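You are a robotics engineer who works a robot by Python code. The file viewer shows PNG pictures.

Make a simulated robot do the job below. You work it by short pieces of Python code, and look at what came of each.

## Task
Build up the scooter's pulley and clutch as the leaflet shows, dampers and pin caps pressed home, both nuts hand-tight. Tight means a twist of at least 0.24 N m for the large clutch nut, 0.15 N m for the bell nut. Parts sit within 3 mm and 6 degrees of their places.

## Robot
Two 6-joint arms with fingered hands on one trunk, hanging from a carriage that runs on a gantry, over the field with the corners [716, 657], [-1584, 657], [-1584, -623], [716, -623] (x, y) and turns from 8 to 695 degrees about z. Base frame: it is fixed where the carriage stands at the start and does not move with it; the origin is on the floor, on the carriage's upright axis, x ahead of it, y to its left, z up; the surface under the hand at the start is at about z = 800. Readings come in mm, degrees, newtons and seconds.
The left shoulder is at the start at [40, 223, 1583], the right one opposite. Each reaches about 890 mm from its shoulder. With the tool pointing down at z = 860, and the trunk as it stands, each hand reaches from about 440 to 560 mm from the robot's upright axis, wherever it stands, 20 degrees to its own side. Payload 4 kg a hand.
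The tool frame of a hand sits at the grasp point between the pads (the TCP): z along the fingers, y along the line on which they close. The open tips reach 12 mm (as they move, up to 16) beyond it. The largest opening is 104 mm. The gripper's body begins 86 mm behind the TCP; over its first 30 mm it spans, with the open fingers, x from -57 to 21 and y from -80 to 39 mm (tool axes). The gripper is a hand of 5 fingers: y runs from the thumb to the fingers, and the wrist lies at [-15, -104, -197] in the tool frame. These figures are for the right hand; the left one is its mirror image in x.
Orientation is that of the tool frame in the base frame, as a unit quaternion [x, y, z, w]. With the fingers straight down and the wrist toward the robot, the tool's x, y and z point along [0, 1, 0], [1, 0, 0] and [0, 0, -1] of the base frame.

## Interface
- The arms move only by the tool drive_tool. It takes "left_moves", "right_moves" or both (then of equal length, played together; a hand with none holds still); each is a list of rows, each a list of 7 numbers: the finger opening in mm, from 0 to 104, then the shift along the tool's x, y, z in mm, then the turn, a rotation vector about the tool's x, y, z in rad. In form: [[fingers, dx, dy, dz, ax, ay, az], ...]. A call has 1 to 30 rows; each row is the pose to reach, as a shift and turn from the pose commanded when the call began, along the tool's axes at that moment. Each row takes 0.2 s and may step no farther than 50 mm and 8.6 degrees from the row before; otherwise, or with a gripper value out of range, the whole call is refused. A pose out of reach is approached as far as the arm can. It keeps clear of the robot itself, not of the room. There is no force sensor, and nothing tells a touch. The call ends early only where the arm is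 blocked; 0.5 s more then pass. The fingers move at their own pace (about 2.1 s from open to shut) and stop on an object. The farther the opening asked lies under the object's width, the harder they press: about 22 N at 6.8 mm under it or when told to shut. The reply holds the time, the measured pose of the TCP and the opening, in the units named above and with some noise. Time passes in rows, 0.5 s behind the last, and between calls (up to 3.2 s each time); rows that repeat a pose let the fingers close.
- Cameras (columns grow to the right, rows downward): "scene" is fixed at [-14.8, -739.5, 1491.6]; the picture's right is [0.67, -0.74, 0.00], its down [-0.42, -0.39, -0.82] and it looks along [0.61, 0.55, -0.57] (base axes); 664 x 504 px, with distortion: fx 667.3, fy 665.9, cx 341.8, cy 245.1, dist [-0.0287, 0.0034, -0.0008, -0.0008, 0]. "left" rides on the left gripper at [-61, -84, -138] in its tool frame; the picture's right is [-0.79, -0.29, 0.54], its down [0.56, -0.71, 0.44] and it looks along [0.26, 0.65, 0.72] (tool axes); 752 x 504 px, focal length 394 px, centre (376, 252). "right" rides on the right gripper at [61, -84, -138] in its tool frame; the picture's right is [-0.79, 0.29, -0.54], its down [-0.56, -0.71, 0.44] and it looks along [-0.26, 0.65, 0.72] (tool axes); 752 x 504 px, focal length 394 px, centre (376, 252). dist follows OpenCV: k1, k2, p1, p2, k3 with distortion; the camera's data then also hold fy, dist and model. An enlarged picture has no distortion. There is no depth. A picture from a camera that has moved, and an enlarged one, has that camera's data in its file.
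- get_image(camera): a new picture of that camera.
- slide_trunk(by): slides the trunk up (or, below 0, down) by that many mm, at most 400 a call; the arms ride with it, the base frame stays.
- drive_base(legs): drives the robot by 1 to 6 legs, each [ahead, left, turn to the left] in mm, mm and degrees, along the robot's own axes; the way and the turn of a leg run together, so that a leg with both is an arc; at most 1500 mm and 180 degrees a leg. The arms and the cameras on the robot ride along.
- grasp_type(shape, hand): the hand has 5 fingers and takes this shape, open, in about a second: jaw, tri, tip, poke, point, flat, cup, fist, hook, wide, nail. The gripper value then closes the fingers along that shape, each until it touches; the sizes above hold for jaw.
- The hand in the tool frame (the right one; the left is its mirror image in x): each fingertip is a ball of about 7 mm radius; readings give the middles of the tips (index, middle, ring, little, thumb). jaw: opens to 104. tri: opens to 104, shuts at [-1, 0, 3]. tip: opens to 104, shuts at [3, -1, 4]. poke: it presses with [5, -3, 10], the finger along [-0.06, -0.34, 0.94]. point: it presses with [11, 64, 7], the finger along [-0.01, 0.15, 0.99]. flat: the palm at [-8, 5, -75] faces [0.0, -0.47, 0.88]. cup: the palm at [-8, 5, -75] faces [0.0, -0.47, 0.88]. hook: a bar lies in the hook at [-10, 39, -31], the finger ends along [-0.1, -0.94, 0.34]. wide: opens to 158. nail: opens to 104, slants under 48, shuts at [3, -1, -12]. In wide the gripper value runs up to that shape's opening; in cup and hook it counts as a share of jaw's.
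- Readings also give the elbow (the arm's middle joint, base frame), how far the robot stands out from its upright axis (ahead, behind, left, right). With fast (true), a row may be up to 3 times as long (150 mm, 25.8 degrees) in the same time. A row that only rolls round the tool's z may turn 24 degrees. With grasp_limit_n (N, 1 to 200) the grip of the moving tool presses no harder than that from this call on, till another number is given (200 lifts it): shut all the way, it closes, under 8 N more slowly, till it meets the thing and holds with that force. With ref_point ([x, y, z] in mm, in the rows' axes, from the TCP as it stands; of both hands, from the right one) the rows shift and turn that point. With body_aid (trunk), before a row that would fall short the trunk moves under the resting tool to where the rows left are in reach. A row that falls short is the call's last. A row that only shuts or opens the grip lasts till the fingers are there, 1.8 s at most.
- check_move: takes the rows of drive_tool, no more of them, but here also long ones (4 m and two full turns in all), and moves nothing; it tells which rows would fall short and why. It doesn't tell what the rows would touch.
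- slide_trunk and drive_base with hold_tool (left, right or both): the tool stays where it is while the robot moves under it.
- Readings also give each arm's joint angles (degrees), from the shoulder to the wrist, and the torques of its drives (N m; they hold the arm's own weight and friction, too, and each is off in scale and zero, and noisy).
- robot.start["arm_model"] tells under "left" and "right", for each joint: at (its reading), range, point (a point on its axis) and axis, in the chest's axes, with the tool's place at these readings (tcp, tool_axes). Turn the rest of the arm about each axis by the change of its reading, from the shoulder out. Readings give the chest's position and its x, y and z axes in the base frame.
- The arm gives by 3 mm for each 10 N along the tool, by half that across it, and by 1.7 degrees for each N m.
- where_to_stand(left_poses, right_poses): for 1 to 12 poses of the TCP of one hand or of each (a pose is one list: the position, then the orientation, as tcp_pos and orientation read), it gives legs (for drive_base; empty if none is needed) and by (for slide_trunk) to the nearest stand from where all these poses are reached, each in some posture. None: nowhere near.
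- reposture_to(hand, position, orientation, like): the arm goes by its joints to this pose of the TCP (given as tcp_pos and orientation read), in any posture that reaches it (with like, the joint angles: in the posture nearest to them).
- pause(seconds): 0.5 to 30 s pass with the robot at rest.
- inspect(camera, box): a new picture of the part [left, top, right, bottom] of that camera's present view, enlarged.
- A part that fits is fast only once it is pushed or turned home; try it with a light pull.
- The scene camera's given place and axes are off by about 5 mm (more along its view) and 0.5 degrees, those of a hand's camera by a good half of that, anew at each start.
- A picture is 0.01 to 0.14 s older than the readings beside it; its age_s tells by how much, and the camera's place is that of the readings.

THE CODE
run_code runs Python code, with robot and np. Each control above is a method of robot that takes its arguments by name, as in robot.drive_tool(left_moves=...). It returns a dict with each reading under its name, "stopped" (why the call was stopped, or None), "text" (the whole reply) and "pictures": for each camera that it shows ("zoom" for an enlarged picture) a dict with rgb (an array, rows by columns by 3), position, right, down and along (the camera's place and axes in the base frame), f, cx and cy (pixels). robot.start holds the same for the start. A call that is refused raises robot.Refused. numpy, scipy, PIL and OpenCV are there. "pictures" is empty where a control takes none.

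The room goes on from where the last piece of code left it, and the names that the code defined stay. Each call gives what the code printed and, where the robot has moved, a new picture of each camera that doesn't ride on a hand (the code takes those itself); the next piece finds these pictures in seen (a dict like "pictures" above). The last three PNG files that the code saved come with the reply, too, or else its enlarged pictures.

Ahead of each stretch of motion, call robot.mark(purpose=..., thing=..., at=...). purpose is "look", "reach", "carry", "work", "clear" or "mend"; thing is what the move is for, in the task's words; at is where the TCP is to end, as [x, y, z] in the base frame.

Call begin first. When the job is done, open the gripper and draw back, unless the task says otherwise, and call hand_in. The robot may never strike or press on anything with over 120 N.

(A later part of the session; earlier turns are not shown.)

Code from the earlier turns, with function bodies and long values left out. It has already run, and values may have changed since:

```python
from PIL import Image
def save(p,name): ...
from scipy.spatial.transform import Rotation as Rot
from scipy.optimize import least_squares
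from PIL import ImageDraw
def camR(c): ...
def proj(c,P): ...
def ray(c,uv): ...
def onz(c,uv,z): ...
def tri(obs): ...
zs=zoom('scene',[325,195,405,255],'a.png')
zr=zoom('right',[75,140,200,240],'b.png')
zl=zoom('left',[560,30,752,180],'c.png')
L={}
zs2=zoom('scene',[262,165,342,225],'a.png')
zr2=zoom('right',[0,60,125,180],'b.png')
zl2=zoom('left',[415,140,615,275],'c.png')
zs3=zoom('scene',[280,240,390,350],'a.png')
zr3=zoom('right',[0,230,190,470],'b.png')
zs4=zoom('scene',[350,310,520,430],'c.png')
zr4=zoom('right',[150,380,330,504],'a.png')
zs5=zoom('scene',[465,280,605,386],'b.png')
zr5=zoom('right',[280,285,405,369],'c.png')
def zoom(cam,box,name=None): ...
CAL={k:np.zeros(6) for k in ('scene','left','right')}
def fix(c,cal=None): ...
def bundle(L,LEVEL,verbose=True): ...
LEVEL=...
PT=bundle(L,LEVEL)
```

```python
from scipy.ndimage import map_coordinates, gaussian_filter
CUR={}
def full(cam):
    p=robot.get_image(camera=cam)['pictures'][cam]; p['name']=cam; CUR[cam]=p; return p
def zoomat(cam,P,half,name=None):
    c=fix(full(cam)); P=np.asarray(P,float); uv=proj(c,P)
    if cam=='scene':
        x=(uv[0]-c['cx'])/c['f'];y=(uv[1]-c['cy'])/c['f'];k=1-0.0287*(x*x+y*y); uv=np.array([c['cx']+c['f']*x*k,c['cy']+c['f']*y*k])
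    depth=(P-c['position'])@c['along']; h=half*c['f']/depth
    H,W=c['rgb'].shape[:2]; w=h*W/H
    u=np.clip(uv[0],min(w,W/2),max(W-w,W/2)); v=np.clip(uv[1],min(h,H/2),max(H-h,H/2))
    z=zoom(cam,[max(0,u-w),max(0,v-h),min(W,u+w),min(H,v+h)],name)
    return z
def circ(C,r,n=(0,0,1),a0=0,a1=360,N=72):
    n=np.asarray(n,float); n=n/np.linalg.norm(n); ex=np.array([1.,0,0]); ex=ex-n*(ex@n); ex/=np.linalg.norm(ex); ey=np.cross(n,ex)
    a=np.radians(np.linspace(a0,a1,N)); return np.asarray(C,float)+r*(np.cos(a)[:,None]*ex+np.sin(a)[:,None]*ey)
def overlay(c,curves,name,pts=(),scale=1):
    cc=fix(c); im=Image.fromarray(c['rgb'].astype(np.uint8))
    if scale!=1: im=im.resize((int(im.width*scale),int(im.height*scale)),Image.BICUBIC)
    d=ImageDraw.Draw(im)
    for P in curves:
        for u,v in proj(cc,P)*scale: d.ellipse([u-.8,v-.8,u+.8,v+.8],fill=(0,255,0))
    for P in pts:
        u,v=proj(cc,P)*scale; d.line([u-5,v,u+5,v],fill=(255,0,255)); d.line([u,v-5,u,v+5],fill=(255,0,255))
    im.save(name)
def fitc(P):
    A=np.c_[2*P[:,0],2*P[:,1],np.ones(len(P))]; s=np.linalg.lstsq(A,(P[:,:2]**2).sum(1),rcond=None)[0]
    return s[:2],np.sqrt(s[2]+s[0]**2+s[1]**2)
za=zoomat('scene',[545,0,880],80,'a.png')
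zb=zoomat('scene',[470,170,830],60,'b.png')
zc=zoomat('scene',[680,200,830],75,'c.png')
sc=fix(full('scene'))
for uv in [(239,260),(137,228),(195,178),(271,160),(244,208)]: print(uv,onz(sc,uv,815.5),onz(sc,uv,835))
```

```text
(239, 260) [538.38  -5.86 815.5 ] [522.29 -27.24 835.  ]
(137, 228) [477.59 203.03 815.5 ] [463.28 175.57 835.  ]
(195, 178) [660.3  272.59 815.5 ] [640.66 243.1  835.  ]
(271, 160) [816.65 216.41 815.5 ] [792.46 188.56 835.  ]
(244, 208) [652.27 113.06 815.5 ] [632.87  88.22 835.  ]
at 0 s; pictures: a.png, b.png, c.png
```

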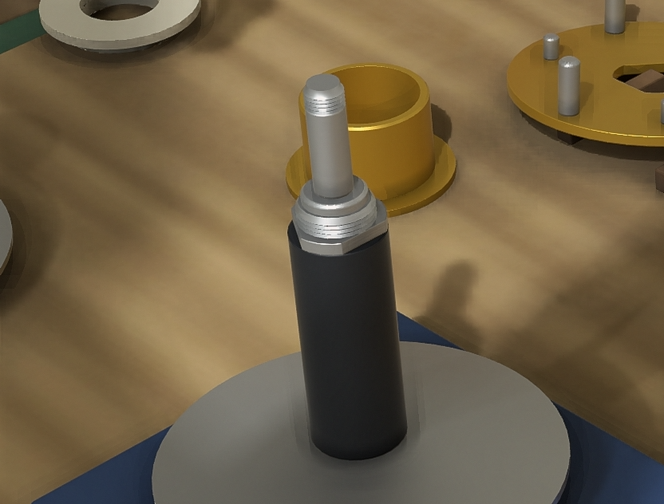

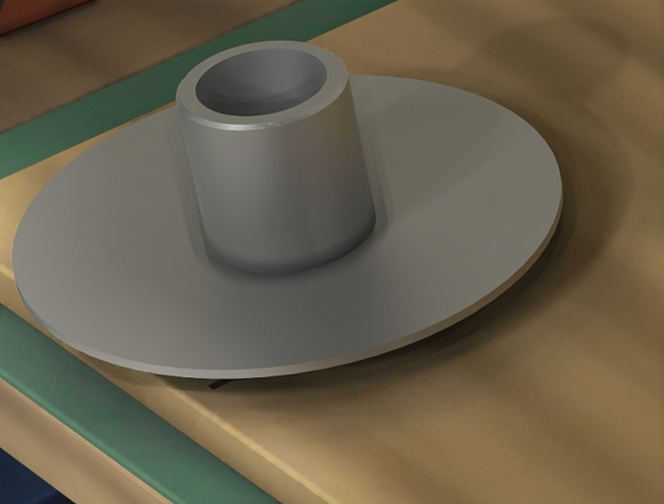

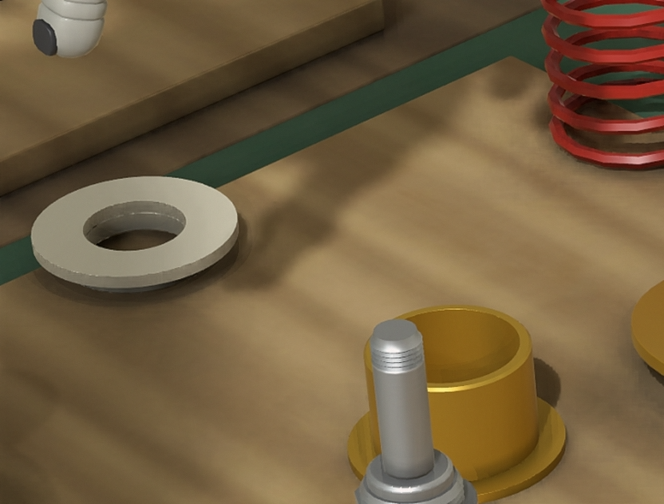

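```python
zb1=zoom('scene',[170,225,320,325],'a.png')
zb2=zoom('right',[0,240,125,360],'b.png')
zb3=zoom('left',[627,290,752,504],'c.png')
```

```text
at 0 s; pictures: a.png, b.png, c.png
```

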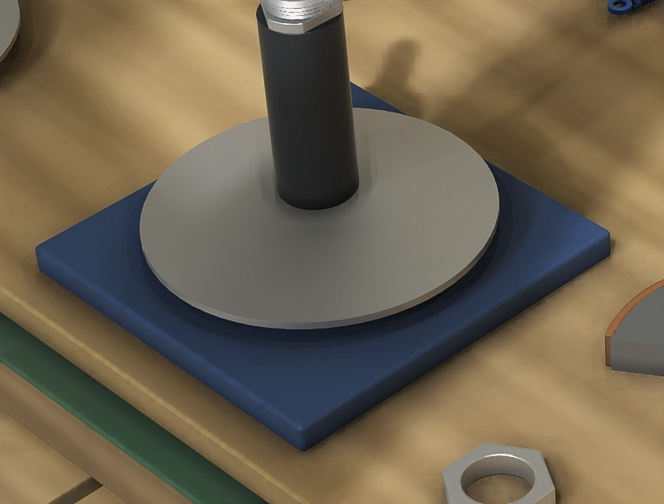

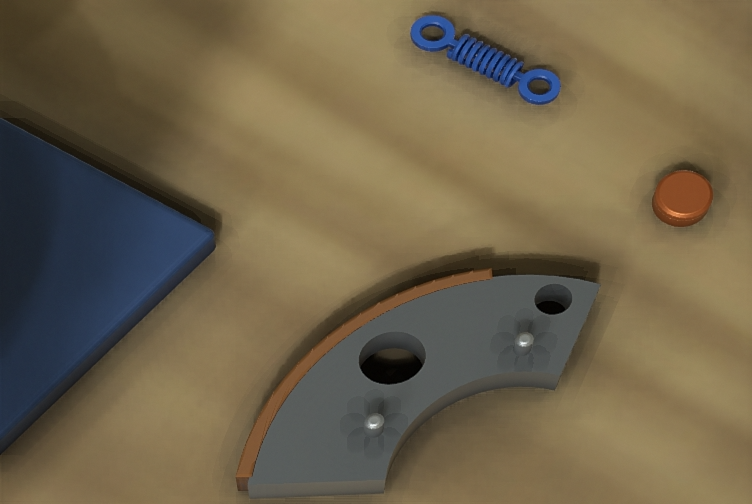

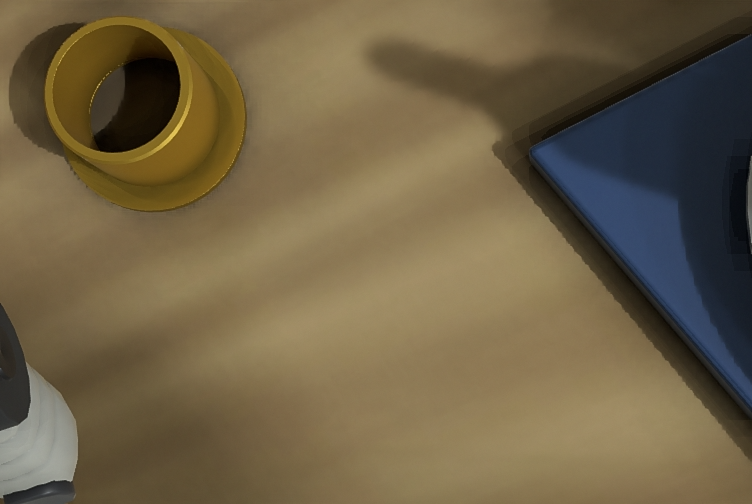

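```python
print(tri([(fix(zb1),(610,233)),(fix(zb2),(214,234))]))
for z in (825,826,827):
    cs=[onz(fix(zb1),uv,z) for uv in [(610,233),(303,429),(36,249)]]+[onz(fix(zb3),(531,151),z)]
    print(z,np.array(cs)[:,:2].ravel(),(cs[0]+cs[2])/2,(cs[1]+cs[3])/2)
def zon(c,uv,xy):
    # height at which the ray passes closest to the vertical line through xy, and the miss
    d=ray(c,uv); p=c['position']; t=((np.array(xy)-p[:2])@d[:2])/(d[:2]@d[:2]); P=p+t*d
    return P[2],P[:2]-xy
SH=np.array([522.,-27.])
zsh=zoom('scene',[200,180,280,240],'a.png')
cs=[onz(fix(zb1),uv,826) for uv in [(610,233),(303,429),(36,249)]]; SH=((cs[0]+cs[2])/2)[:2]
print(SH)
for nm,uv in [('top',(288,104)),('thr end',(292,140)),('shoulder',(304,273)),('black top',(313,346))]: print(nm,zon(fix(zsh),uv,SH))
print('bottom',zon(fix(zb1),(318,185),SH),'disc',zon(fix(zb1),(320,214),SH))
```

```text
(array([ 587.3 , -120.46,  824.35]), [0.011388376578170422, 0.011388376578179293])
825 [ 586.69 -121.06  439.48 -121.25  438.41   26.19  587.01   28.64] [512.55 -47.43 825.  ] [513.25 -46.3  825.  ]
826 [ 585.78 -122.    438.79 -122.18  437.72   25.03  586.81   28.77] [511.75 -48.48 826.  ] [512.8  -46.71 826.  ]
827 [ 584.87 -122.94  438.11 -123.12  437.04   23.87  586.6    28.9 ] [510.96 -49.53 827.  ] [512.35 -47.11 827.  ]
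[511.75 -48.48]
top (np.float64(976.8241514702956), array([-0.13,  0.1 ]))
thr end (np.float64(969.3226425891264), array([-0.09,  0.07]))
shoulder (np.float64(941.0847530021105), array([-0.35,  0.26]))
black top (np.float64(925.1389169998263), array([-0.14,  0.11]))
bottom (np.float64(851.4666069649737), array([-0.11,  0.09])) disc (np.float64(838.4161920176966), array([-0.4,  0.3]))
at 0 s; pictures: a.png
```

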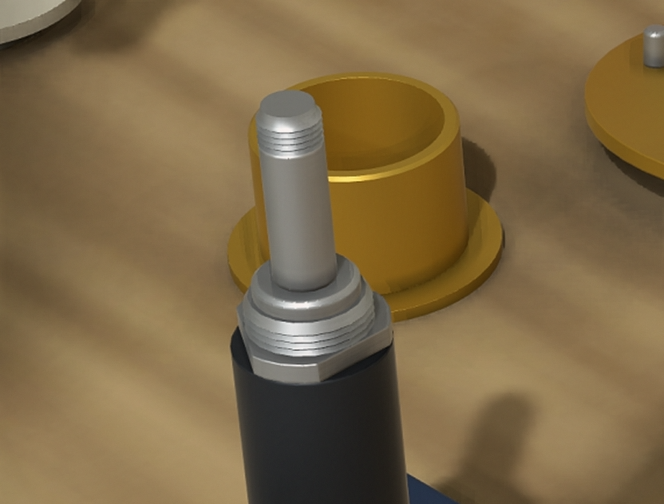

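```python
def edges(c,P,srch=6,thr=3.0,sig=0.8):
    cc=fix(c); uv=proj(cc,P); t=np.gradient(uv,axis=0); t/=np.linalg.norm(t,axis=1,keepdims=True)+1e-9; n=np.c_[-t[:,1],t[:,0]]
    if '_g' not in c: c['_g']=gaussian_filter(c['rgb'].astype(float),(sig,sig,0))
    im=c['_g']; s=np.arange(-srch,srch+.01,.25); H,W=im.shape[:2]
    prof=0
    for off in (-1.5,0,1.5):
        Q=uv[:,None,:]+off*t[:,None,:]+s[None,:,None]*n[:,None,:]
        prof=prof+np.stack([map_coordinates(im[...,k],[Q[...,1]-.5+PIXO,Q[...,0]-.5+PIXO],order=1,mode='nearest') for k in range(3)],-1)/3
    g=np.linalg.norm(np.gradient(prof,axis=1),axis=2)*4; g=gaussian_filter(g,(0,1.5))
    w=g*np.exp(-.5*(s/(srch*.9))**2); i=w.argmax(1); ar=np.arange(len(i))
    ok=(g[ar,i]>thr)&(i>1)&(i<len(s)-2)&(uv[:,0]>3)&(uv[:,0]<W-3)&(uv[:,1]>3)&(uv[:,1]<H-3)
    return uv+s[i][:,None]*n,n,ok
PIXO=0.5
def efit(model,x0,srchs=(8,5,3),prior=None,thr=3.0,verbose=True):
    # model(x)-> list of (cam,curve)
    x=np.array(x0,float)
    for sr in srchs:
        M=model(x); E=[edges(c,P,sr,thr) for c,P in M]; F=[fix(c) for c,P in M]
        def res(y):
            o=[]
            for (c,P),(q,n,ok),cc in zip(model(y),E,F):
                o.append(((proj(cc,P)-q)*n).sum(1)[ok])
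            if prior is not None: o.append((y-np.array(x0,float))/np.array(prior))
            return np.concatenate(o)
        s=least_squares(res,x,loss='cauchy',f_scale=0.7); x=s.x
    r=res(x)
    if verbose: print(np.round(x,2),'n',len(r),'med',round(float(np.median(abs(r))),2))
    return x
def show(model,x,c,name,scale=1,pts=()):
    overlay(c,[P for cc,P in model(x) if cc is c],name,scale=scale,pts=pts)
ZB=815.0
zsv=zoomat('scene',[462,178,835],55)
zco_s=zoomat('scene',[640,100,830],40); zco_l=zoom('left',[430,280,560,390])
zwa=zoomat('scene',[655,262,820],40,'b.png'); zspr=zoomat('scene',[805,205,845],50,'c.png')
save(zsv,'a.png')
cl=fix(zco_l)
print(onz(cl,(317,218),843),onz(cl,(317,218),845), onz(cl,(390,278),817))
```

```text
[651.44 111.7  843.  ] [650.53 111.37 845.  ] [647.43 110.13 817.  ]
at 0 s; pictures: b.png, c.png, a.png
```

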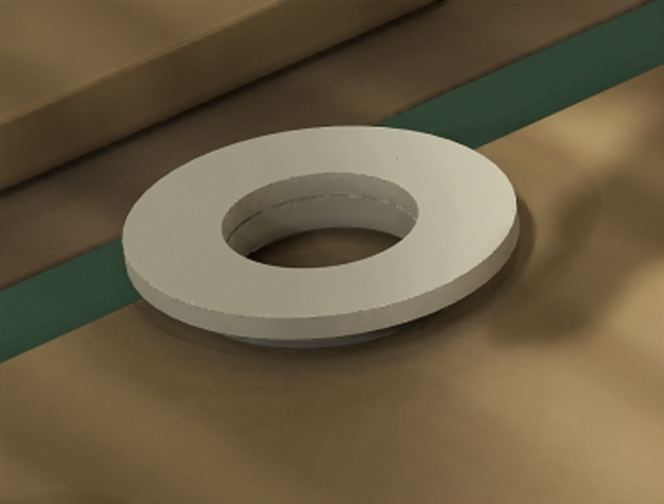

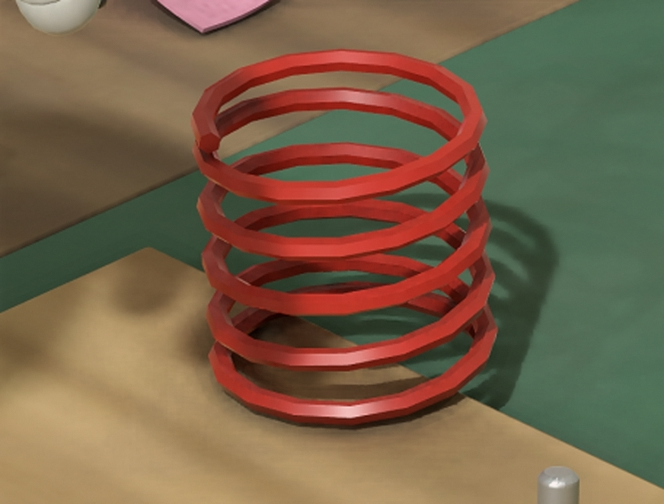

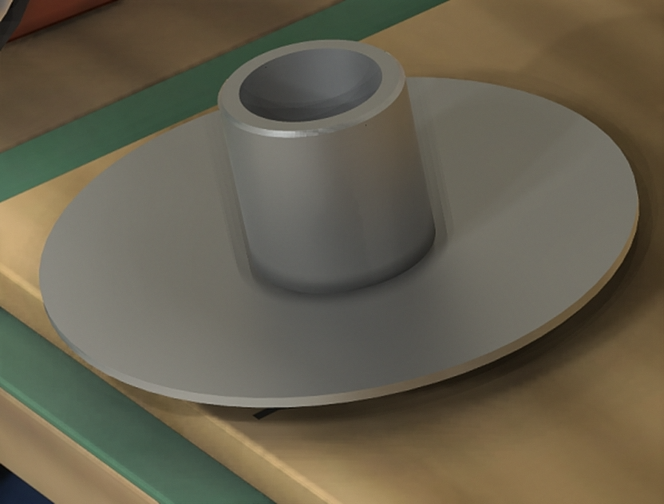

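```python
def pts2circ(c,uvs,z):
    return fitc(onz(fix(c),np.array(uvs,float),z))
print('sheave rim',pts2circ(zsv,[(40,275),(638,205),(260,398),(450,77),(170,130),(520,335)],831))
print('hub in',pts2circ(zsv,[(239,93),(382,77),(320,48),(300,122)],866))
for z in (864,866,868,870,872): print(z,pts2circ(zsv,[(239,93),(382,77),(320,48),(300,122)],z))
print('washer',pts2circ(zwa,[(122,243),(517,200),(345,126),(290,317)],824),pts2circ(zwa,[(222,228),(418,212),(330,173),(310,268)],824))
print('spring bot',pts2circ(zspr,[(210,360),(497,335),(340,424),(270,414),(440,404)],816.5))
for z in (865,868,870,872,875): print('spring top',z,pts2circ(zspr,[(193,125),(487,118),(340,49),(330,200)],z))
m=lambda x:[(zco_l,circ([x[0],x[1],x[2]],x[3])),(zco_l,circ([x[0],x[1],x[2]],x[4],a0=-60,a1=130)),(zco_s,circ([x[0],x[1],x[2]],x[3],a0=-60,a1=90)),(zco_l,circ([x[0],x[1],x[5]],x[6],a0=150,a1=300))]
print(pts2circ(zco_l,[(193,225),(442,215),(325,94),(310,343)],848))
x=efit(m,[649,111,848,20.5,23,817,29],srchs=(14,8,4))
show(m,x,zco_l,'a.png'); show(m,x,zco_s,'b.png')
```

```text
sheave rim (array([471.7 , 189.69]), np.float64(64.32106516790746))
hub in (array([473.77, 194.11]), np.float64(15.26742177745161))
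864 (array([475.34, 197.13]), np.float64(15.316796142673967))
866 (array([473.77, 194.11]), np.float64(15.26742177745161))
868 (array([472.19, 191.09]), np.float64(15.218047412233568))
870 (array([470.62, 188.08]), np.float64(15.168673047015089))
872 (array([469.04, 185.06]), np.float64(15.119298681800018))
washer (array([656.49, 265.87]), np.float64(30.923933253280794)) (array([656.41, 265.77]), np.float64(15.36758654774234))
spring bot (array([814.83, 211.55]), np.float64(29.29055735013762))
spring top 865 (array([818.86, 215.99]), np.float64(31.57980374922041))
spring top 868 (array([814.83, 211.37]), np.float64(31.426858910029992))
spring top 870 (array([812.14, 208.28]), np.float64(31.324895683898415))
spring top 872 (array([809.45, 205.2 ]), np.float64(31.22293245777634))
spring top 875 (array([805.42, 200.58]), np.float64(31.069987618608476))
(array([649.97, 111.22]), np.float64(20.22631656162996))
[650.7  111.54 846.53  20.33  23.37 815.19  31.02] n 287 med 0.25
at 0 s; pictures: a.png, b.png
```

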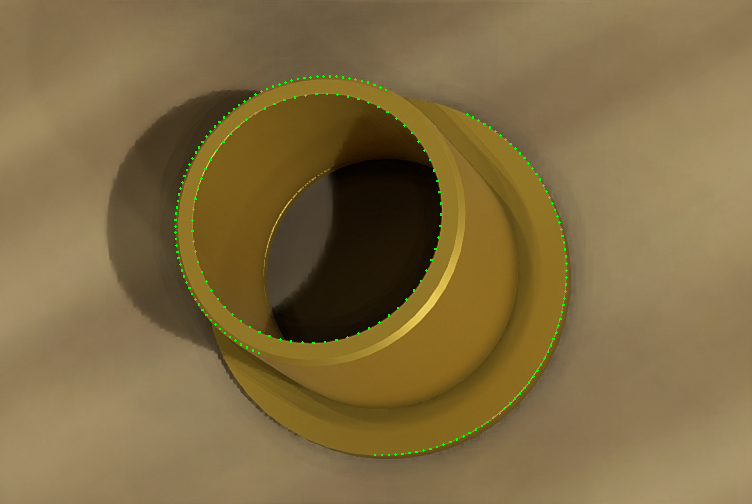

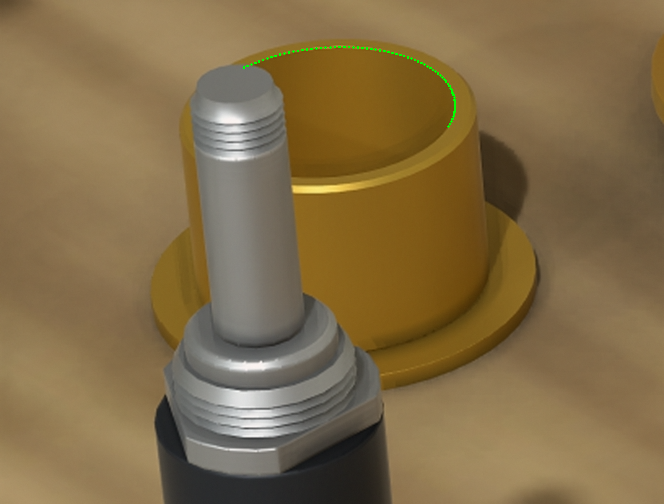

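```python
ZB=813.8
AM=robot.start['arm_model']
def fk(side,q,chest=(0,0,1583.),Rc=np.eye(3),allj=False):
    m=AM[side]; R=np.eye(3); t=np.zeros(3); J=[]
    for i in range(7):
        a=np.array(m['axis'][i],float); p=np.array(m['point'][i],float)
        J.append(Rc@(R@p+t)+chest)
        if np.linalg.norm(a)<.5: continue
        Ri=Rot.from_rotvec(a/np.linalg.norm(a)*np.radians(q[i]-m['at'][i])).as_matrix()
        t=R@(p-Ri@p)+t; R=R@Ri
    P=Rc@(R@np.array(m['tcp'])+t)+chest; RR=Rc@R@np.array(m['tool_axes']).T
    return (P,RR,np.array(J)) if allj else (P,RR)
R0=np.array([[0,1,0],[1,0,0],[0,0,-1.]]).T
def Rz(d): return Rot.from_euler('z',d,degrees=True).as_matrix()
def Ryaw(d): return Rz(d)@R0
IDX=[0,1,3,4,5,6]
def ik(side,P,R,q0,chest=(0,0,1583.),Rc=np.eye(3)):
    rg=np.array(AM[side]['range'])[IDX]
    def res(x):
        q=np.zeros(7);q[IDX]=x; p,r=fk(side,q,np.array(chest),Rc)
        return np.r_[p-P,200*Rot.from_matrix(r@R.T).as_rotvec()]
    s=least_squares(res,np.clip(np.array(q0,float)[IDX],rg[:,0]+.01,rg[:,1]-.01),bounds=(rg[:,0],rg[:,1]),max_nfev=60)
    q=np.zeros(7);q[IDX]=s.x; return q,np.linalg.norm(s.fun)
def yawrange(side,P,chest=(0,0,1583.),Rc=np.eye(3),pr=False):
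    q0,e=ik(side,np.array(P,float),Ryaw(0),AM[side]['at'],chest,Rc); out=[]
    if e>1: return ('no',round(e))
    for sg in (-1,1):
        q=q0; last=0
        for y in range(10,200,10):
            q,e=ik(side,np.array(P,float),Ryaw(sg*y),q,chest,Rc)
            if e>1: break
            last=sg*y
            if pr: print(sg*y,q)
        out.append(last)
    return out
TG={'shaft':[512.7,-47,940],'sheave':[472,190,855],'collar':[650,111,838],'spring':[815,211,860],'washer':[656,266,822],'plate':[757,71,830],'nutL':[467,-184,820],'ring':[754,-98,823],'dm1':[671,-387,820],'sh3':[530,-480,820],'nutS':[763,-439,820],'sp3':[780,-498,818]}
for ch in [(0,0,1583.),(0,0,1400.),(100,0,1400.),(100,0,1300.)]:
    print(ch)
    for k,P in TG.items(): print('  ',k,yawrange('left',P,ch) if P[1]>-250 else '',yawrange('right',P,ch) if P[1]<150 else '')
```

```text
(0, 0, 1583.0)
   shaft ('no', 24) [-10, 80]
   sheave [-60, 60] 
   collar ('no', 92) ('no', 138)
   spring ('no', 186) 
   washer ('no', 101) 
   plate ('no', 175) ('no', 200)
   nutL ('no', 91) ('no', 4)
   ring ('no', 210) ('no', 169)
   dm1  ('no', 125)
   sh3  ('no', 65)
   nutS  ('no', 196)
   sp3  ('no', 223)
(0, 0, 1400.0)
   shaft ('no', 112) ('no', 59)
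   sheave [-180, 160] 
   collar [-50, 30] ('no', 54)
   spring ('no', 85) 
   washer [-30, 40] 
   plate ('no', 66) ('no', 101)
   nutL ('no', 87) [-150, 180]
   ring ('no', 112) ('no', 63)
   dm1  ('no', 12)
   sh3  [-110, 40]
   nutS  ('no', 89)
   sp3  ('no', 119)
(100, 0, 1400.0)
   shaft ('no', 140) ('no', 85)
   sheave [-110, 10] 
   collar [-100, 30] ('no', 68)
   spring ('no', 7) 
   washer [-80, 100] 
   plate [-30, 10] ('no', 37)
   nutL ('no', 131) [-20, 130]
   ring ('no', 51) [-20, 30]
   dm1  [-90, 50]
   sh3  [-160, 90]
   nutS  ('no', 19)
   sp3  ('no', 49)
(100, 0, 1300.0)
   shaft ('no', 159) ('no', 101)
   sheave ('no', 5) 
   collar ('no', 8) ('no', 132)
   spring [-40, 50] 
   washer [-120, 140] 
   plate [-70, 10] ('no', 62)
   nutL ('no', 220) ('no', 3)
   ring ('no', 78) [-60, 70]
   dm1  [-130, 80]
   sh3  [-130, 110]
   nutS  [-70, 20]
   sp3  ('no', 8)
at 0 s; pictures: none, as the robot has not moved
```

```python
for dz in (450,550,650,720):
    print('dz',dz)
    for y in (-150,-250,-350,-450,-550):
        print('  y',y,[ (x,yawrange('right',[x,y,1583-dz])) for x in (200,300,400,500,600)])
```

```text
dz 450
  y -150 [(200, ('no', 48)), (300, ('no', 41)), (400, ('no', 25)), (500, ('no', 1)), (600, [-100, 110])]
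  y -250 [(200, ('no', 6)), (300, [-20, 110]), (400, [-50, 100]), (500, [-120, 100]), (600, [-120, 100])]
  y -350 [(200, ('no', 4)), (300, [-110, 120]), (400, [-110, 110]), (500, [-120, 100]), (600, [-120, 80])]
  y -450 [(200, ('no', 55)), (300, ('no', 19)), (400, [-110, 110]), (500, [-140, 120]), (600, [-110, 60])]
  y -550 [(200, ('no', 89)), (300, ('no', 42)), (400, [-130, 100]), (500, [-150, 70]), (600, [-100, 20])]
dz 550
  y -150 [(200, ('no', 27)), (300, ('no', 19)), (400, ('no', 2)), (500, [-30, 150]), (600, [-70, 80])]
  y -250 [(200, [-40, 120]), (300, [-140, 120]), (400, [-140, 120]), (500, [-160, 140]), (600, [-90, 70])]
  y -350 [(200, [-140, 140]), (300, [-130, 130]), (400, [-140, 120]), (500, [-150, 110]), (600, [-90, 50])]
  y -450 [(200, [-140, 150]), (300, [-140, 130]), (400, [-160, 140]), (500, [-140, 80]), (600, [-80, 30])]
  y -550 [(200, ('no', 17)), (300, [-160, 140]), (400, [-170, 80]), (500, [-120, 40]), (600, ('no', 4))]
dz 650
  y -150 [(200, [-30, 170]), (300, [-30, 180]), (400, [-150, 180]), (500, [-80, 90]), (600, [-30, 30])]
  y -250 [(200, [-170, 170]), (300, [-160, 170]), (400, [-160, 170]), (500, [-100, 80]), (600, [-40, 30])]
  y -350 [(200, [-170, 170]), (300, [-170, 160]), (400, [-170, 130]), (500, [-100, 60]), (600, [-40, 10])]
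  y -450 [(200, [-170, 160]), (300, [-180, 150]), (400, [-150, 80]), (500, [-90, 30]), (600, ('no', 20))]
  y -550 [(200, [-180, 140]), (300, [-180, 70]), (400, [-120, 30]), (500, ('no', 2)), (600, ('no', 54))]
dz 720
  y -150 [(200, [-80, 150]), (300, [-140, 180]), (400, [-90, 110]), (500, [-40, 50]), (600, ('no', 38))]
  y -250 [(200, [-160, 170]), (300, [-160, 170]), (400, [-110, 90]), (500, [-50, 40]), (600, ('no', 36))]
  y -350 [(200, [-170, 160]), (300, [-170, 160]), (400, [-110, 70]), (500, [-60, 20]), (600, ('no', 44))]
  y -450 [(200, [-10, 150]), (300, [-160, 70]), (400, [-100, 30]), (500, ('no', 10)), (600, ('no', 65))]
  y -550 [(200, [-20, 40]), (300, [-130, 20]), (400, ('no', 6)), (500, ('no', 46)), (600, ('no', 97))]
at 0 s; pictures: none, as the robot has not moved
```

```python
import time
RG=np.array(AM['right']['range'])
def margin(q): return float(np.min(np.minimum(q-RG[:,0],RG[:,1]-q)[IDX]))
def evalstand(ch,poses):
    out=[]
    for P,R in poses:
        q,e=ik('right',np.array(P,float),R,[20,10,0,80,0,-50,0],ch)
        out.append(margin(q) if e<.5 else -e)
    return np.array(out)
poses=[([472,190,866],R0),([472,190,1000],R0),([513,-47,900],R0),([513,-47,1045],R0),([650,111,842],R0),([815,211,862],R0),([656,266,827],R0),([757,71,826],Ryaw(-69)),([513,-47,1000],Ryaw(-40))]
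t=time.time(); best=[]
for x in (200,250,300):
    for y in (380,430,480):
        for z in (1480,1520,1560):
            m=evalstand((x,y,z),poses); best.append((m.min(),x,y,z,m))
best.sort(key=lambda a:-a[0])
for b in best[:8]: print(b[1:4],np.round(b[4]))
print(time.time()-t)
zl_=zoom('scene',[100,0,330,175],'a.png')
zl_=zoom('scene',[325,0,485,145],'b.png')
```

```text
(300, 380, 1560) [11.  0. 28.  2. 23. 14.  8. 15. 20.]
(250, 380, 1520) [ 9. -7. 30. -6. 23. 13.  5. 17. 26.]
(300, 430, 1560) [ 18.  14.  28. -14.  29.  18.  11.  13.  17.]
(200, 380, 1480) [  7. -12.  35. -14.  23.  14.   4.  12.  22.]
(250, 380, 1560) [ 11.   1.  35.  15.  23.   3.   9. -20.  29.]
(200, 380, 1520) [  9.  -3.  39.  20.  23.  -4.   7. -21.  30.]
(250, 430, 1560) [ 18.  15.  36.   9.  29.  15.  12. -21.  27.]
(200, 430, 1520) [ 18.  13.  39.  -3.  29.  -2.  11. -23.  33.]
13.66269588470459
at 0 s; pictures: a.png, b.png
```

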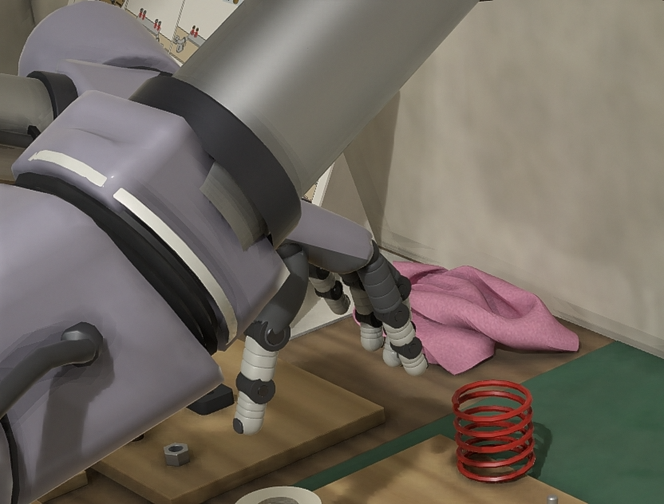

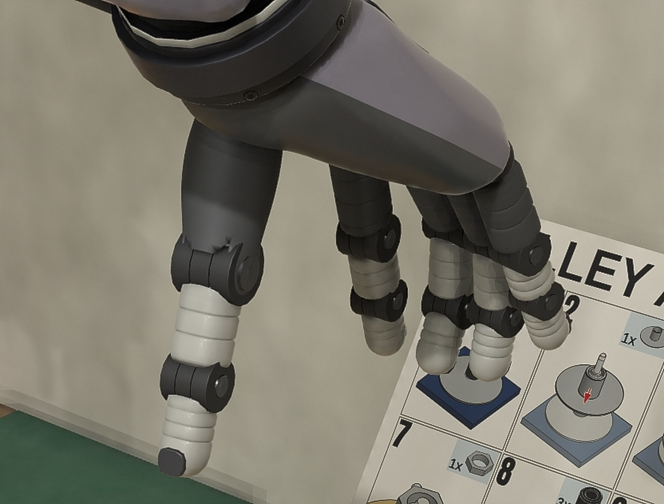

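```python
from scipy.spatial.transform import Slerp
ST={'r':robot.start}
def meas(side='right',r=None):
    r=r or ST['r']; return np.array(r[side+'_tcp_pos'],float),Rot.from_quat(r[side+'_orientation']).as_matrix()
CMD={s:[meas(s)[0],R0.copy(),104.] for s in ('left','right')}
LOG=[]
def rdeg(Ra,Rb): return np.degrees(Rot.from_matrix(Ra@Rb.T).as_rotvec())
def yawof(R): return np.degrees(np.arctan2(R[1,1],R[0,1]))
def W(P=None,R=None,g=None,v=45,b=0,w=7.5): return dict(P=P,R=R,g=g,v=v,b=b,w=w)
def plan(side,wps,N=None,acc=16.):
    P0,Rr,g0=CMD[side]; Ps=[np.array(P0,float)];Rs=[Rr];gs=[g0];vs=[];bs=[0];ws=[]
    for w in wps:
        Ps.append(Ps[-1] if w['P'] is None else np.array(w['P'],float)); Rs.append(Rs[-1] if w['R'] is None else w['R']); gs.append(gs[-1] if w['g'] is None else w['g']); vs.append(w['v']); bs.append(w['b']); ws.append(w['w'])
    n=len(vs); Ps=np.array(Ps); u=np.linspace(0,n,200*n+1); k=np.minimum(u.astype(int),n-1); f=u-k
    P=Ps[k]+(Ps[k+1]-Ps[k])*f[:,None]; Ln=np.linalg.norm(np.diff(Ps,axis=0),axis=1)
    for i in range(1,n):
        if bs[i]>0 and Ln[i-1]>1e-6 and Ln[i]>1e-6:
            a=min(bs[i]/Ln[i-1],.5); b=min(bs[i]/Ln[i],.5); A=Ps[i]+(Ps[i-1]-Ps[i])*a; B=Ps[i]+(Ps[i+1]-Ps[i])*b
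            m=(u>=i-a)&(u<=i+b); t=np.where(u[m]<i,(u[m]-(i-a))/a*.5,.5+(u[m]-i)/b*.5)[:,None]
            P[m]=(1-t)**2*A+2*t*(1-t)*Ps[i]+t*t*B
    sl=Slerp(np.arange(n+1),Rot.from_matrix(np.array(Rs))); RR=sl(u); G=np.interp(u,np.arange(n+1),gs)
    dP=np.linalg.norm(np.diff(P,axis=0),axis=1); dA=np.degrees((RR[1:]*RR[:-1].inv()).magnitude()); dG=np.abs(np.diff(G))
    ds=np.maximum(np.maximum(dP,dA*5),dG*.5)+1e-9; kk=k[:-1]
    tmin=np.maximum(np.maximum(dP/np.array(vs)[kk],dA/np.array(ws)[kk]),dG/11.)+1e-12; vm=ds/tmin
    v=np.r_[0,np.minimum(vm[:-1],vm[1:]),0]
    for i in range(1,n):
        if bs[i]==0 and Ln[i-1]>1 and Ln[i]>1:
            cs=((Ps[i]-Ps[i-1])@(Ps[i+1]-Ps[i]))/Ln[i-1]/Ln[i]
            if cs<.8: v[200*i]=min(v[200*i],2.)
    for i in range(len(ds)): v[i+1]=min(v[i+1],np.sqrt(v[i]**2+2*acc*ds[i]))
    for i in range(len(ds)-1,-1,-1): v[i]=min(v[i],np.sqrt(v[i+1]**2+2*acc*ds[i]))
    T=np.r_[0,np.cumsum(2*ds/(v[1:]+v[:-1]+1e-12))]
    N=max(N or 0,int(np.ceil(T[-1]-1e-6)),1); uu=np.interp(np.arange(1,N+1)/N*T[-1],T,u); uu[-1]=n
    return [(np.array([np.interp(x,u,P[:,j]) for j in range(3)]),sl(x).as_matrix(),float(np.interp(x,u,G))) for x in uu]
def torows(side,poses):
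    P0,Rr,_=CMD[side]
    return [[float(g)]+[float(a) for a in Rr.T@(P-P0)]+[float(a) for a in Rot.from_matrix(Rr.T@R).as_rotvec()] for P,R,g in poses]
def report(side='right'):
    r=ST['r']; P,R=meas(side)
    print(side,'t',r['clock'],'tcp',P,'err',P-CMD[side][0],'rot err',rdeg(R,CMD[side][1]),'yaw %.1f'%yawof(R),'w',r[side+'_grip_width'],'stopped',r['stopped'])
def tips(side='right'): return np.array(ST['r'][side+'_fingertips'])
def run(poses,side='right',other=None,quiet=False,**kw):
    for i in range(0,len(poses),30):
        ch=poses[i:i+30]; args={side+'_moves':torows(side,ch)}
        o='left' if side=='right' else 'right'
        if other: args[o+'_moves']=torows(o,other[i:i+30])
        r=robot.drive_tool(**args,**kw); ST['r']=r; LOG.append(r)
        CMD[side]=list(ch[-1])
        if other: CMD[o]=list(other[i:i+30][-1])
        if r['stopped'] or 'short' in r['text'] or 'block' in r['text']:
            print('!!',r['text']); break
    if not quiet: report(side)
    return r
def ikcheck(poses,side='right',ch=None):
    q=np.array(ST['r'][side+'_joint angles']); ch=ST['r']['chest position'] if ch is None else ch; Rc=np.array(ST['r']['chest axes'],float).T; ms=[]
    for P,R,g in poses:
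        q,e=ik(side,P,R,q,ch,Rc); ms.append(round(margin(q)) if e<.5 else -round(e,1))
    return ms,q
def go(wps,side='right',check=True,**kw):
    ps=plan(side,wps)
    if check:
        ms,q=ikcheck(ps,side)
        if min(ms)<=0: print('IK margins',ms,q); raise Exception('out of reach')
    return run(ps,side,**kw)
def grip(g,side='right',n=1,**kw):
    P,R,_=CMD[side]; return run([(P,R,g)]*n,side,**kw)
def sync(side):
    P,R=meas(side); CMD[side][0]=P; CMD[side][1]=R
def mark(p,t,at): robot.mark(purpose=p,thing=t,at=[float(a) for a in at])
best=[]
for x in (270,300,330):
    for y in (395,415):
        for z in (1560,1583):
            m=evalstand((x,y,z),poses); best.append((m.min(),x,y,z,m))
best.sort(key=lambda a:-a[0])
for b in best[:8]: print(b[1:4],np.round(b[4]))
sc=fix(full('scene')); print(onz(sc,(213,112),800),onz(sc,(300,120),800))
pl=plan('left',[W([340,330,1100],R0)]); print(len(pl),ikcheck(pl,'left'))
print(robot.check_move(left_moves=torows('left',pl))['text'])
```

```text
(330, 395, 1583) [14.  6. 27.  0. 25. 15. 13.  9. 17.]
(300, 395, 1560) [13.  4. 28. -3. 25. 15.  9. 15. 19.]
(330, 415, 1583) [17. 11. 27. -5. 27. 17. 13.  8. 16.]
(300, 415, 1560) [16. 10. 28. -9. 27. 17. 10. 14. 18.]
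(270, 395, 1560) [ 13.   5.  32.   8.  25.  16.   9. -10.  25.]
(270, 415, 1560) [ 16.  10.  32.   4.  27.  17.  11. -10.  24.]
(300, 395, 1583) [ 14.   6.  31.   7.  25.  16.  13. -11.  22.]
(300, 415, 1583) [ 17.  11.  31.   5.  27.  17.  13. -12.  21.]
[909.35 528.4  800.  ] [1022.32  337.54  800.  ]
11 ([9, 10, 11, 12, 15, 18, 22, 27, 22, 19, 18], array([-27.11,  19.  ,   0.  , 125.84,   9.37, -60.82,  12.61]))
left hand would fall short: row 2, 3, 4, 5, 6, 7, 8, 9, 10, 11 (row 2: the arm would meet the robot's body; short by 25.0 mm and 0.0 degrees; another posture of the arm reaches the last pose; with body_aid the robot looks for a place from which the rows are in reach)
left fingertips at the last pose, as now bent (base frame): [[397.0, 318.0, 1098.0], [398.0, 339.0, 1097.0], [398.0, 360.0, 1101.0], [394.0, 384.0, 1119.0], [280.0, 329.0, 1099.0]]
at 0 s; pictures: scene
```

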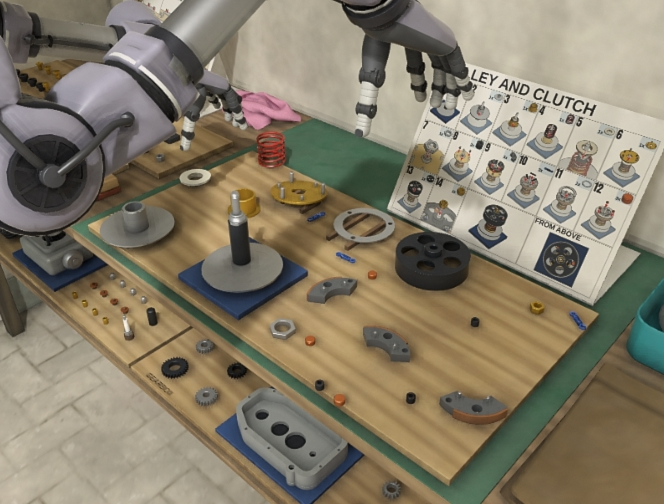

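```python
def chk(poses,side='right'):
    out=[]
    r=robot.check_move(**{side+'_moves':torows(side,poses[:30])}); return r['text'].split('\n')[0]
pl=plan('left',[W([560,260,1030],R0,b=100),W([340,340,1090],R0)]); print(len(pl),ikcheck(pl,'left'),chk(pl,'left'))
for ch in [(300,410,1565),(300,430,1565),(280,450,1565),(320,460,1583)]:
    off=np.array([0,0,1583.])-ch; print(ch)
    for P,R in poses:
        Q=np.array(P)+off
        ps=[(np.array([400,-350,1050.]),R0,104),(Q,R,104)]
        print('  ',P,np.round(ikcheck(ps)[1]),chk(ps)[:150])
```

```text
12 ([10, 11, 14, 17, 20, 24, 27, 30, 29, 24, 21, 20], array([-27.62,  21.13,   0.  , 123.67,  10.5 , -57.98,  13.63])) every row is in reach
(300, 410, 1565)
   [472, 190, 866] [-39.  -8.   0.  90.  -8. -14.   0.] every row is in reach
   [472, 190, 1000] [-51. -14.   0. 123.  -1. -35. -14.] right hand would fall short: row 2 (row 2: the arm would meet the robot's body; short by 37.0 mm and 0.0 degrees; the last pose is in reach with the t
   [513, -47, 900] [-37.  30.   0.  89.  31. -15.  -1.] every row is in reach
   [513, -47, 1045] [-66.  67.   0. 103. -55. -15. 120.] right hand would fall short: row 2 (row 2: joint 1 at its end (1 is at the shoulder); short by 7.0 mm and 0.0 degrees; the last pose is in reach with 
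   [650, 111, 842] [-12.   3.   0.  72.   6. -23.  -3.] every row is in reach
   [815, 211, 862] [ 15.  -7.   0.  42. -18. -21.  14.] every row is in reach
   [656, 266, 827] [ -9. -13.   0.  58. -40. -14.  30.] right hand would fall short: row 2 (row 2: the arm would meet the robot's body; short by 49.0 mm and 0.0 degrees; no clear posture reaches the last po
   [757, 71, 826] [ 25.  -0.   0.   9. -65. -39. 124.] every row is in reach
   [513, -47, 1000] [-47.  30.   0. 109. -20. -43.  79.] every row is in reach
(300, 430, 1565)
   [472, 190, 866] [-39.  -5.   0.  90.  -5. -14.  -0.] every row is in reach
   [472, 190, 1000] [-52.  -9.   0. 123.  -0. -35.  -8.] every row is in reach
   [513, -47, 900] [-37.  32.   0.  88.  37. -14.  -5.] every row is in reach
   [513, -47, 1045] [-66.  71.   0.  99. -68. -13. 137.] right hand would fall short: row 2 (row 2: the arm can't take that pose from this posture; short by 29.0 mm and 0.0 degrees; the last pose is in reach
   [650, 111, 842] [-12.   6.   0.  72.  10. -23.  -5.] every row is in reach
   [815, 211, 862] [ 15.  -5.   0.  43. -13. -21.  10.] every row is in reach
   [656, 266, 827] [-10. -11.   0.  60. -31. -15.  22.] every row is in reach
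   [757, 71, 826] [ 26.   2.   0.   6. -66. -36. 125.] every row is in reach
   [513, -47, 1000] [-48.  34.   0. 107. -19. -41.  82.] every row is in reach
(280, 450, 1565)
   [472, 190, 866] [-37.  -2.   0.  90.  -2. -16.  -0.] every row is in reach
   [472, 190, 1000] [-49.  -3.   0. 122.  -0. -37.  -3.] every row is in reach
   [513, -47, 900] [-33.  34.   0.  85.  45. -16. -11.] every row is in reach
   [513, -47, 1045] [-66.  79.   0.  94. -83. -13. 162.] right hand would fall short: row 2 (row 2: the arm can't take that pose from this posture; short by 21.0 mm and 0.0 degrees; the last pose is in reach
   [650, 111, 842] [ -8.   8.   0.  68.  15. -23.  -8.] every row is in reach
   [815, 211, 862] [ 20.  -3.   0.  36.  -9. -19.   7.] every row is in reach
   [656, 266, 827] [ -7.  -9.   0.  59. -24. -16.  17.] every row is in reach
   [757, 71, 826] [ 29.   4.   0.   2. -67. -33. 126.] right hand would fall short: row 2 (row 2: joint 3 at its end (1 is at the shoulder); short by 10.0 mm and 3.0 degrees; the last pose is in reach with
   [513, -47, 1000] [-45.  37.   0. 104. -14. -41.  81.] every row is in reach
(320, 460, 1583)
   [472, 190, 866] [-39.  -0.   0.  86.  -0.  -9.   0.] every row is in reach
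   [472, 190, 1000] [-54.  -0.   0. 119.   0. -28.  -0.] every row is in reach
   [513, -47, 900] [-36.  35.   0.  82.  59. -11. -24.] every row is in reach
   [513, -47, 1045] [-66.  74.   0.  91. -98. -13. 172.] right hand would fall short: row 2 (row 2: the arm can't take that pose from this posture; short by 42.0 mm and 0.0 degrees; the last pose is in reach
   [650, 111, 842] [-12.   9.   0.  68.  19. -19. -11.] every row is in reach
   [815, 211, 862] [ 13.  -2.   0.  42.  -6. -19.   5.] every row is in reach
   [656, 266, 827] [-10.  -8.   0.  57. -29. -11.  23.] every row is in reach
   [757, 71, 826] [ 25.   5.   0.   2. -71. -31. 131.] right hand would fall short: row 2 (row 2: joint 3 at its end (1 is at the shoulder); short by 5.0 mm and 1.0 degrees; another posture of the arm reac
   [513, -47, 1000] [-50.  38.   0. 100. -22. -34.  90.] every row is in reach
at 0 s; pictures: scene
```

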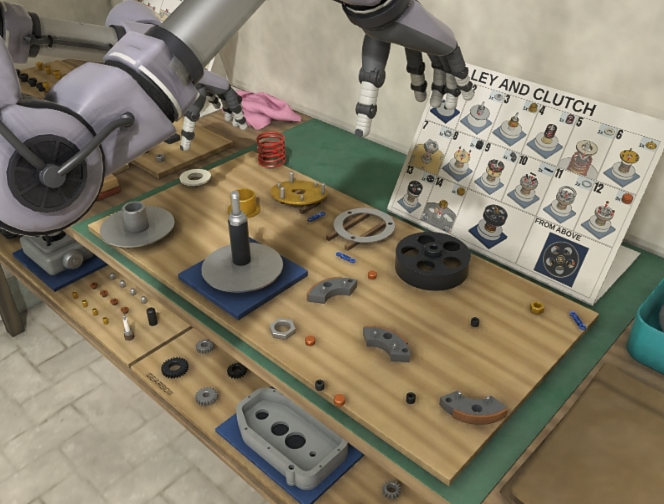

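```python
RG[1,0]=-11
def margin2(q): return min(margin(q),(abs(q[5])-4)*1.0)
def bestyaw(ch,P,yaws,tilt=np.eye(3)):
    o=[]
    for y in yaws:
        q,e=ik('right',np.array(P,float),tilt@Ryaw(y),[-10,10,0,80,0,-40,0],ch); o.append((round(margin2(q)) if e<.5 else -round(e),y))
    return max(o)
T1=[([472,190,866],(0,)),([472,190,1000],(0,)),([513,-47,900],(-20,)),([513,-47,1045],(-20,)),([650,111,842],(0,)),([815,211,862],(0,)),([656,266,827],(0,20)),([757,71,826],(-69,))]
for ch in [(230,430,1540),(250,430,1530),(260,440,1545),(280,430,1550),(270,435,1520),(240,435,1500)]:
    print(ch,[bestyaw(ch,P,y)[0] for P,y in T1])
```

```text
(230, 430, 1540) [6, 2, 21, 14, 17, 7, 3, -19]
(250, 430, 1530) [6, 1, 21, -3, 17, 6, 3, -1]
(260, 440, 1545) [8, 5, 17, 2, 18, 7, 4, -6]
(280, 430, 1550) [6, 2, 15, 0, 17, 6, 3, 7]
(270, 435, 1520) [6, 2, 19, -19, 18, 6, 3, 12]
(240, 435, 1500) [6, 2, 25, -23, 18, 6, 3, 12]
at 0 s; pictures: none, as the robot has not moved
```

```python
mark('reach','movable sheave',[472,190,950])
ST['r']=robot.grasp_type(shape='tri',hand='right'); print(tips(),ST['r']['right_grip_width'])
pr=plan('right',[W([232,-250,993],R0,g=66)]); wl=[W([560,260,1030],R0,b=100),W([340,340,1110],R0)]
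pl=plan('left',wl); N=max(len(pr),len(pl)); pr=plan('right',[W([232,-250,993],R0,g=66)],N=N); pl=plan('left',wl,N=N)
t=robot.check_move(right_moves=torows('right',pr),left_moves=torows('left',pl))['text']; print(t)
if 'short' not in t:
    run(pr,other=pl); report('left'); print(tips())
    print(ST['r']['text'])
```

```text
[[ 11.6  57.9   3.5]
 [ -9.8  59.2   3.9]
 [-26.1  -7.8 -50.2]
 [-42.2 -10.2 -54.6]
 [ -0.7 -58.7   2.3]] 103.6
every row is in reach
left fingertips at the last pose, as now bent (base frame): [[397.0, 328.0, 1108.0], [398.0, 349.0, 1107.0], [398.0, 370.0, 1111.0], [394.0, 394.0, 1129.0], [280.0, 339.0, 1109.0]]
right fingertips at the last pose, as now bent (base frame): [[290.0, -239.0, 990.0], [291.0, -260.0, 989.0], [224.0, -276.0, 1043.0], [221.0, -292.0, 1048.0], [173.0, -250.0, 991.0]]
right t 3.8 tcp [ 231.7 -250.3  992.4] err [-0.3 -0.3 -0.6] rot err [0. 0. 0.] yaw 0.0 w 67.0 stopped None
left t 3.8 tcp [ 339.8  339.3 1110.6] err [-0.2 -0.7  0.6] rot err [ 0.08 -0.24  0.  ] yaw -0.0 w 103.7 stopped None
[[  9.   40.4   3.7]
 [ -9.6  40.    4.1]
 [-26.2  -6.9 -56.8]
 [-42.3  -9.4 -61. ]
 [  1.1 -40.9   3. ]]
clock: 3.8
left_tcp_pos: [339.8, 339.3, 1110.6]
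left_orientation: [0.707, 0.707, 0.002, 0.001]
left_grip_width: 103.7
left_shape: jaw
left_fingertips: [[-10.9, 57.8, 3.2], [10.0, 59.1, 3.7], [30.9, 58.7, 0.1], [54.4, 54.8, -18.5], [-0.6, -58.6, 2.0]]
left_joint angles: [-27.9, 23.0, 0.0, 127.2, 10.9, -60.9, 15.7]
left_joint torques: [1.24, 8.14, 0.11, 5.39, -0.88, 0.46, 0.17]
left_elbow: [-84.0, 357.8, 1289.4]
right_tcp_pos: [231.7, -250.3, 992.4]
right_orientation: [0.707, 0.707, 0.0, 0.0]
right_grip_width: 67.0
right_shape: tri
right_fingertips: [[9.0, 40.4, 3.7], [-9.6, 40.0, 4.1], [-26.2, -6.9, -56.8], [-42.3, -9.4, -61.0], [1.1, -40.9, 3.0]]
right_joint angles: [-40.5, -4.8, 0.0, 115.2, -1.7, -37.7, -3.4]
right_joint torques: [-2.15, -0.77, 1.88, 7.49, -0.9, 0.91, -0.01]
right_elbow: [-163.3, -195.9, 1302.8]
left joints allow a turn about the tool's z of: [120.0, -110.0]
right joints allow a turn about the tool's z of: [10.0, -130.0]
trunk travel left (down, up): [-756.0, 44.0]
robot x, y, heading: [3.0, 0.0, -0.1]
stands out: [416.0, 225.0, 426.0, 312.0]
chest position: [-0.1, -0.2, 1583.1]
chest axes: [[1.0, 0.0, 0.0], [0.0, 1.0, 0.0], [0.0, 0.0, 1.0]]
at 4 s; pictures: scene
```

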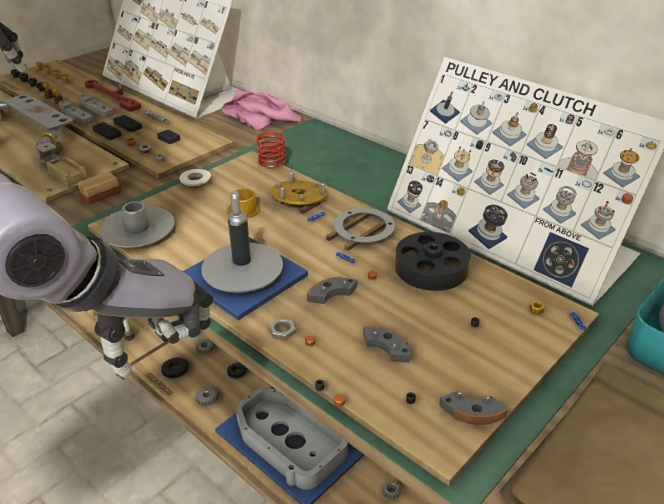

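```python
v1=full('right'); save(v1,'a.png')
v1_sh=zoomat('right',[512.7,-47,945],45,'b.png')
v1_s=zoomat('scene',[232,-250,1030],90,'c.png')
```

```text
at 4 s; pictures: a.png, b.png, c.png
```

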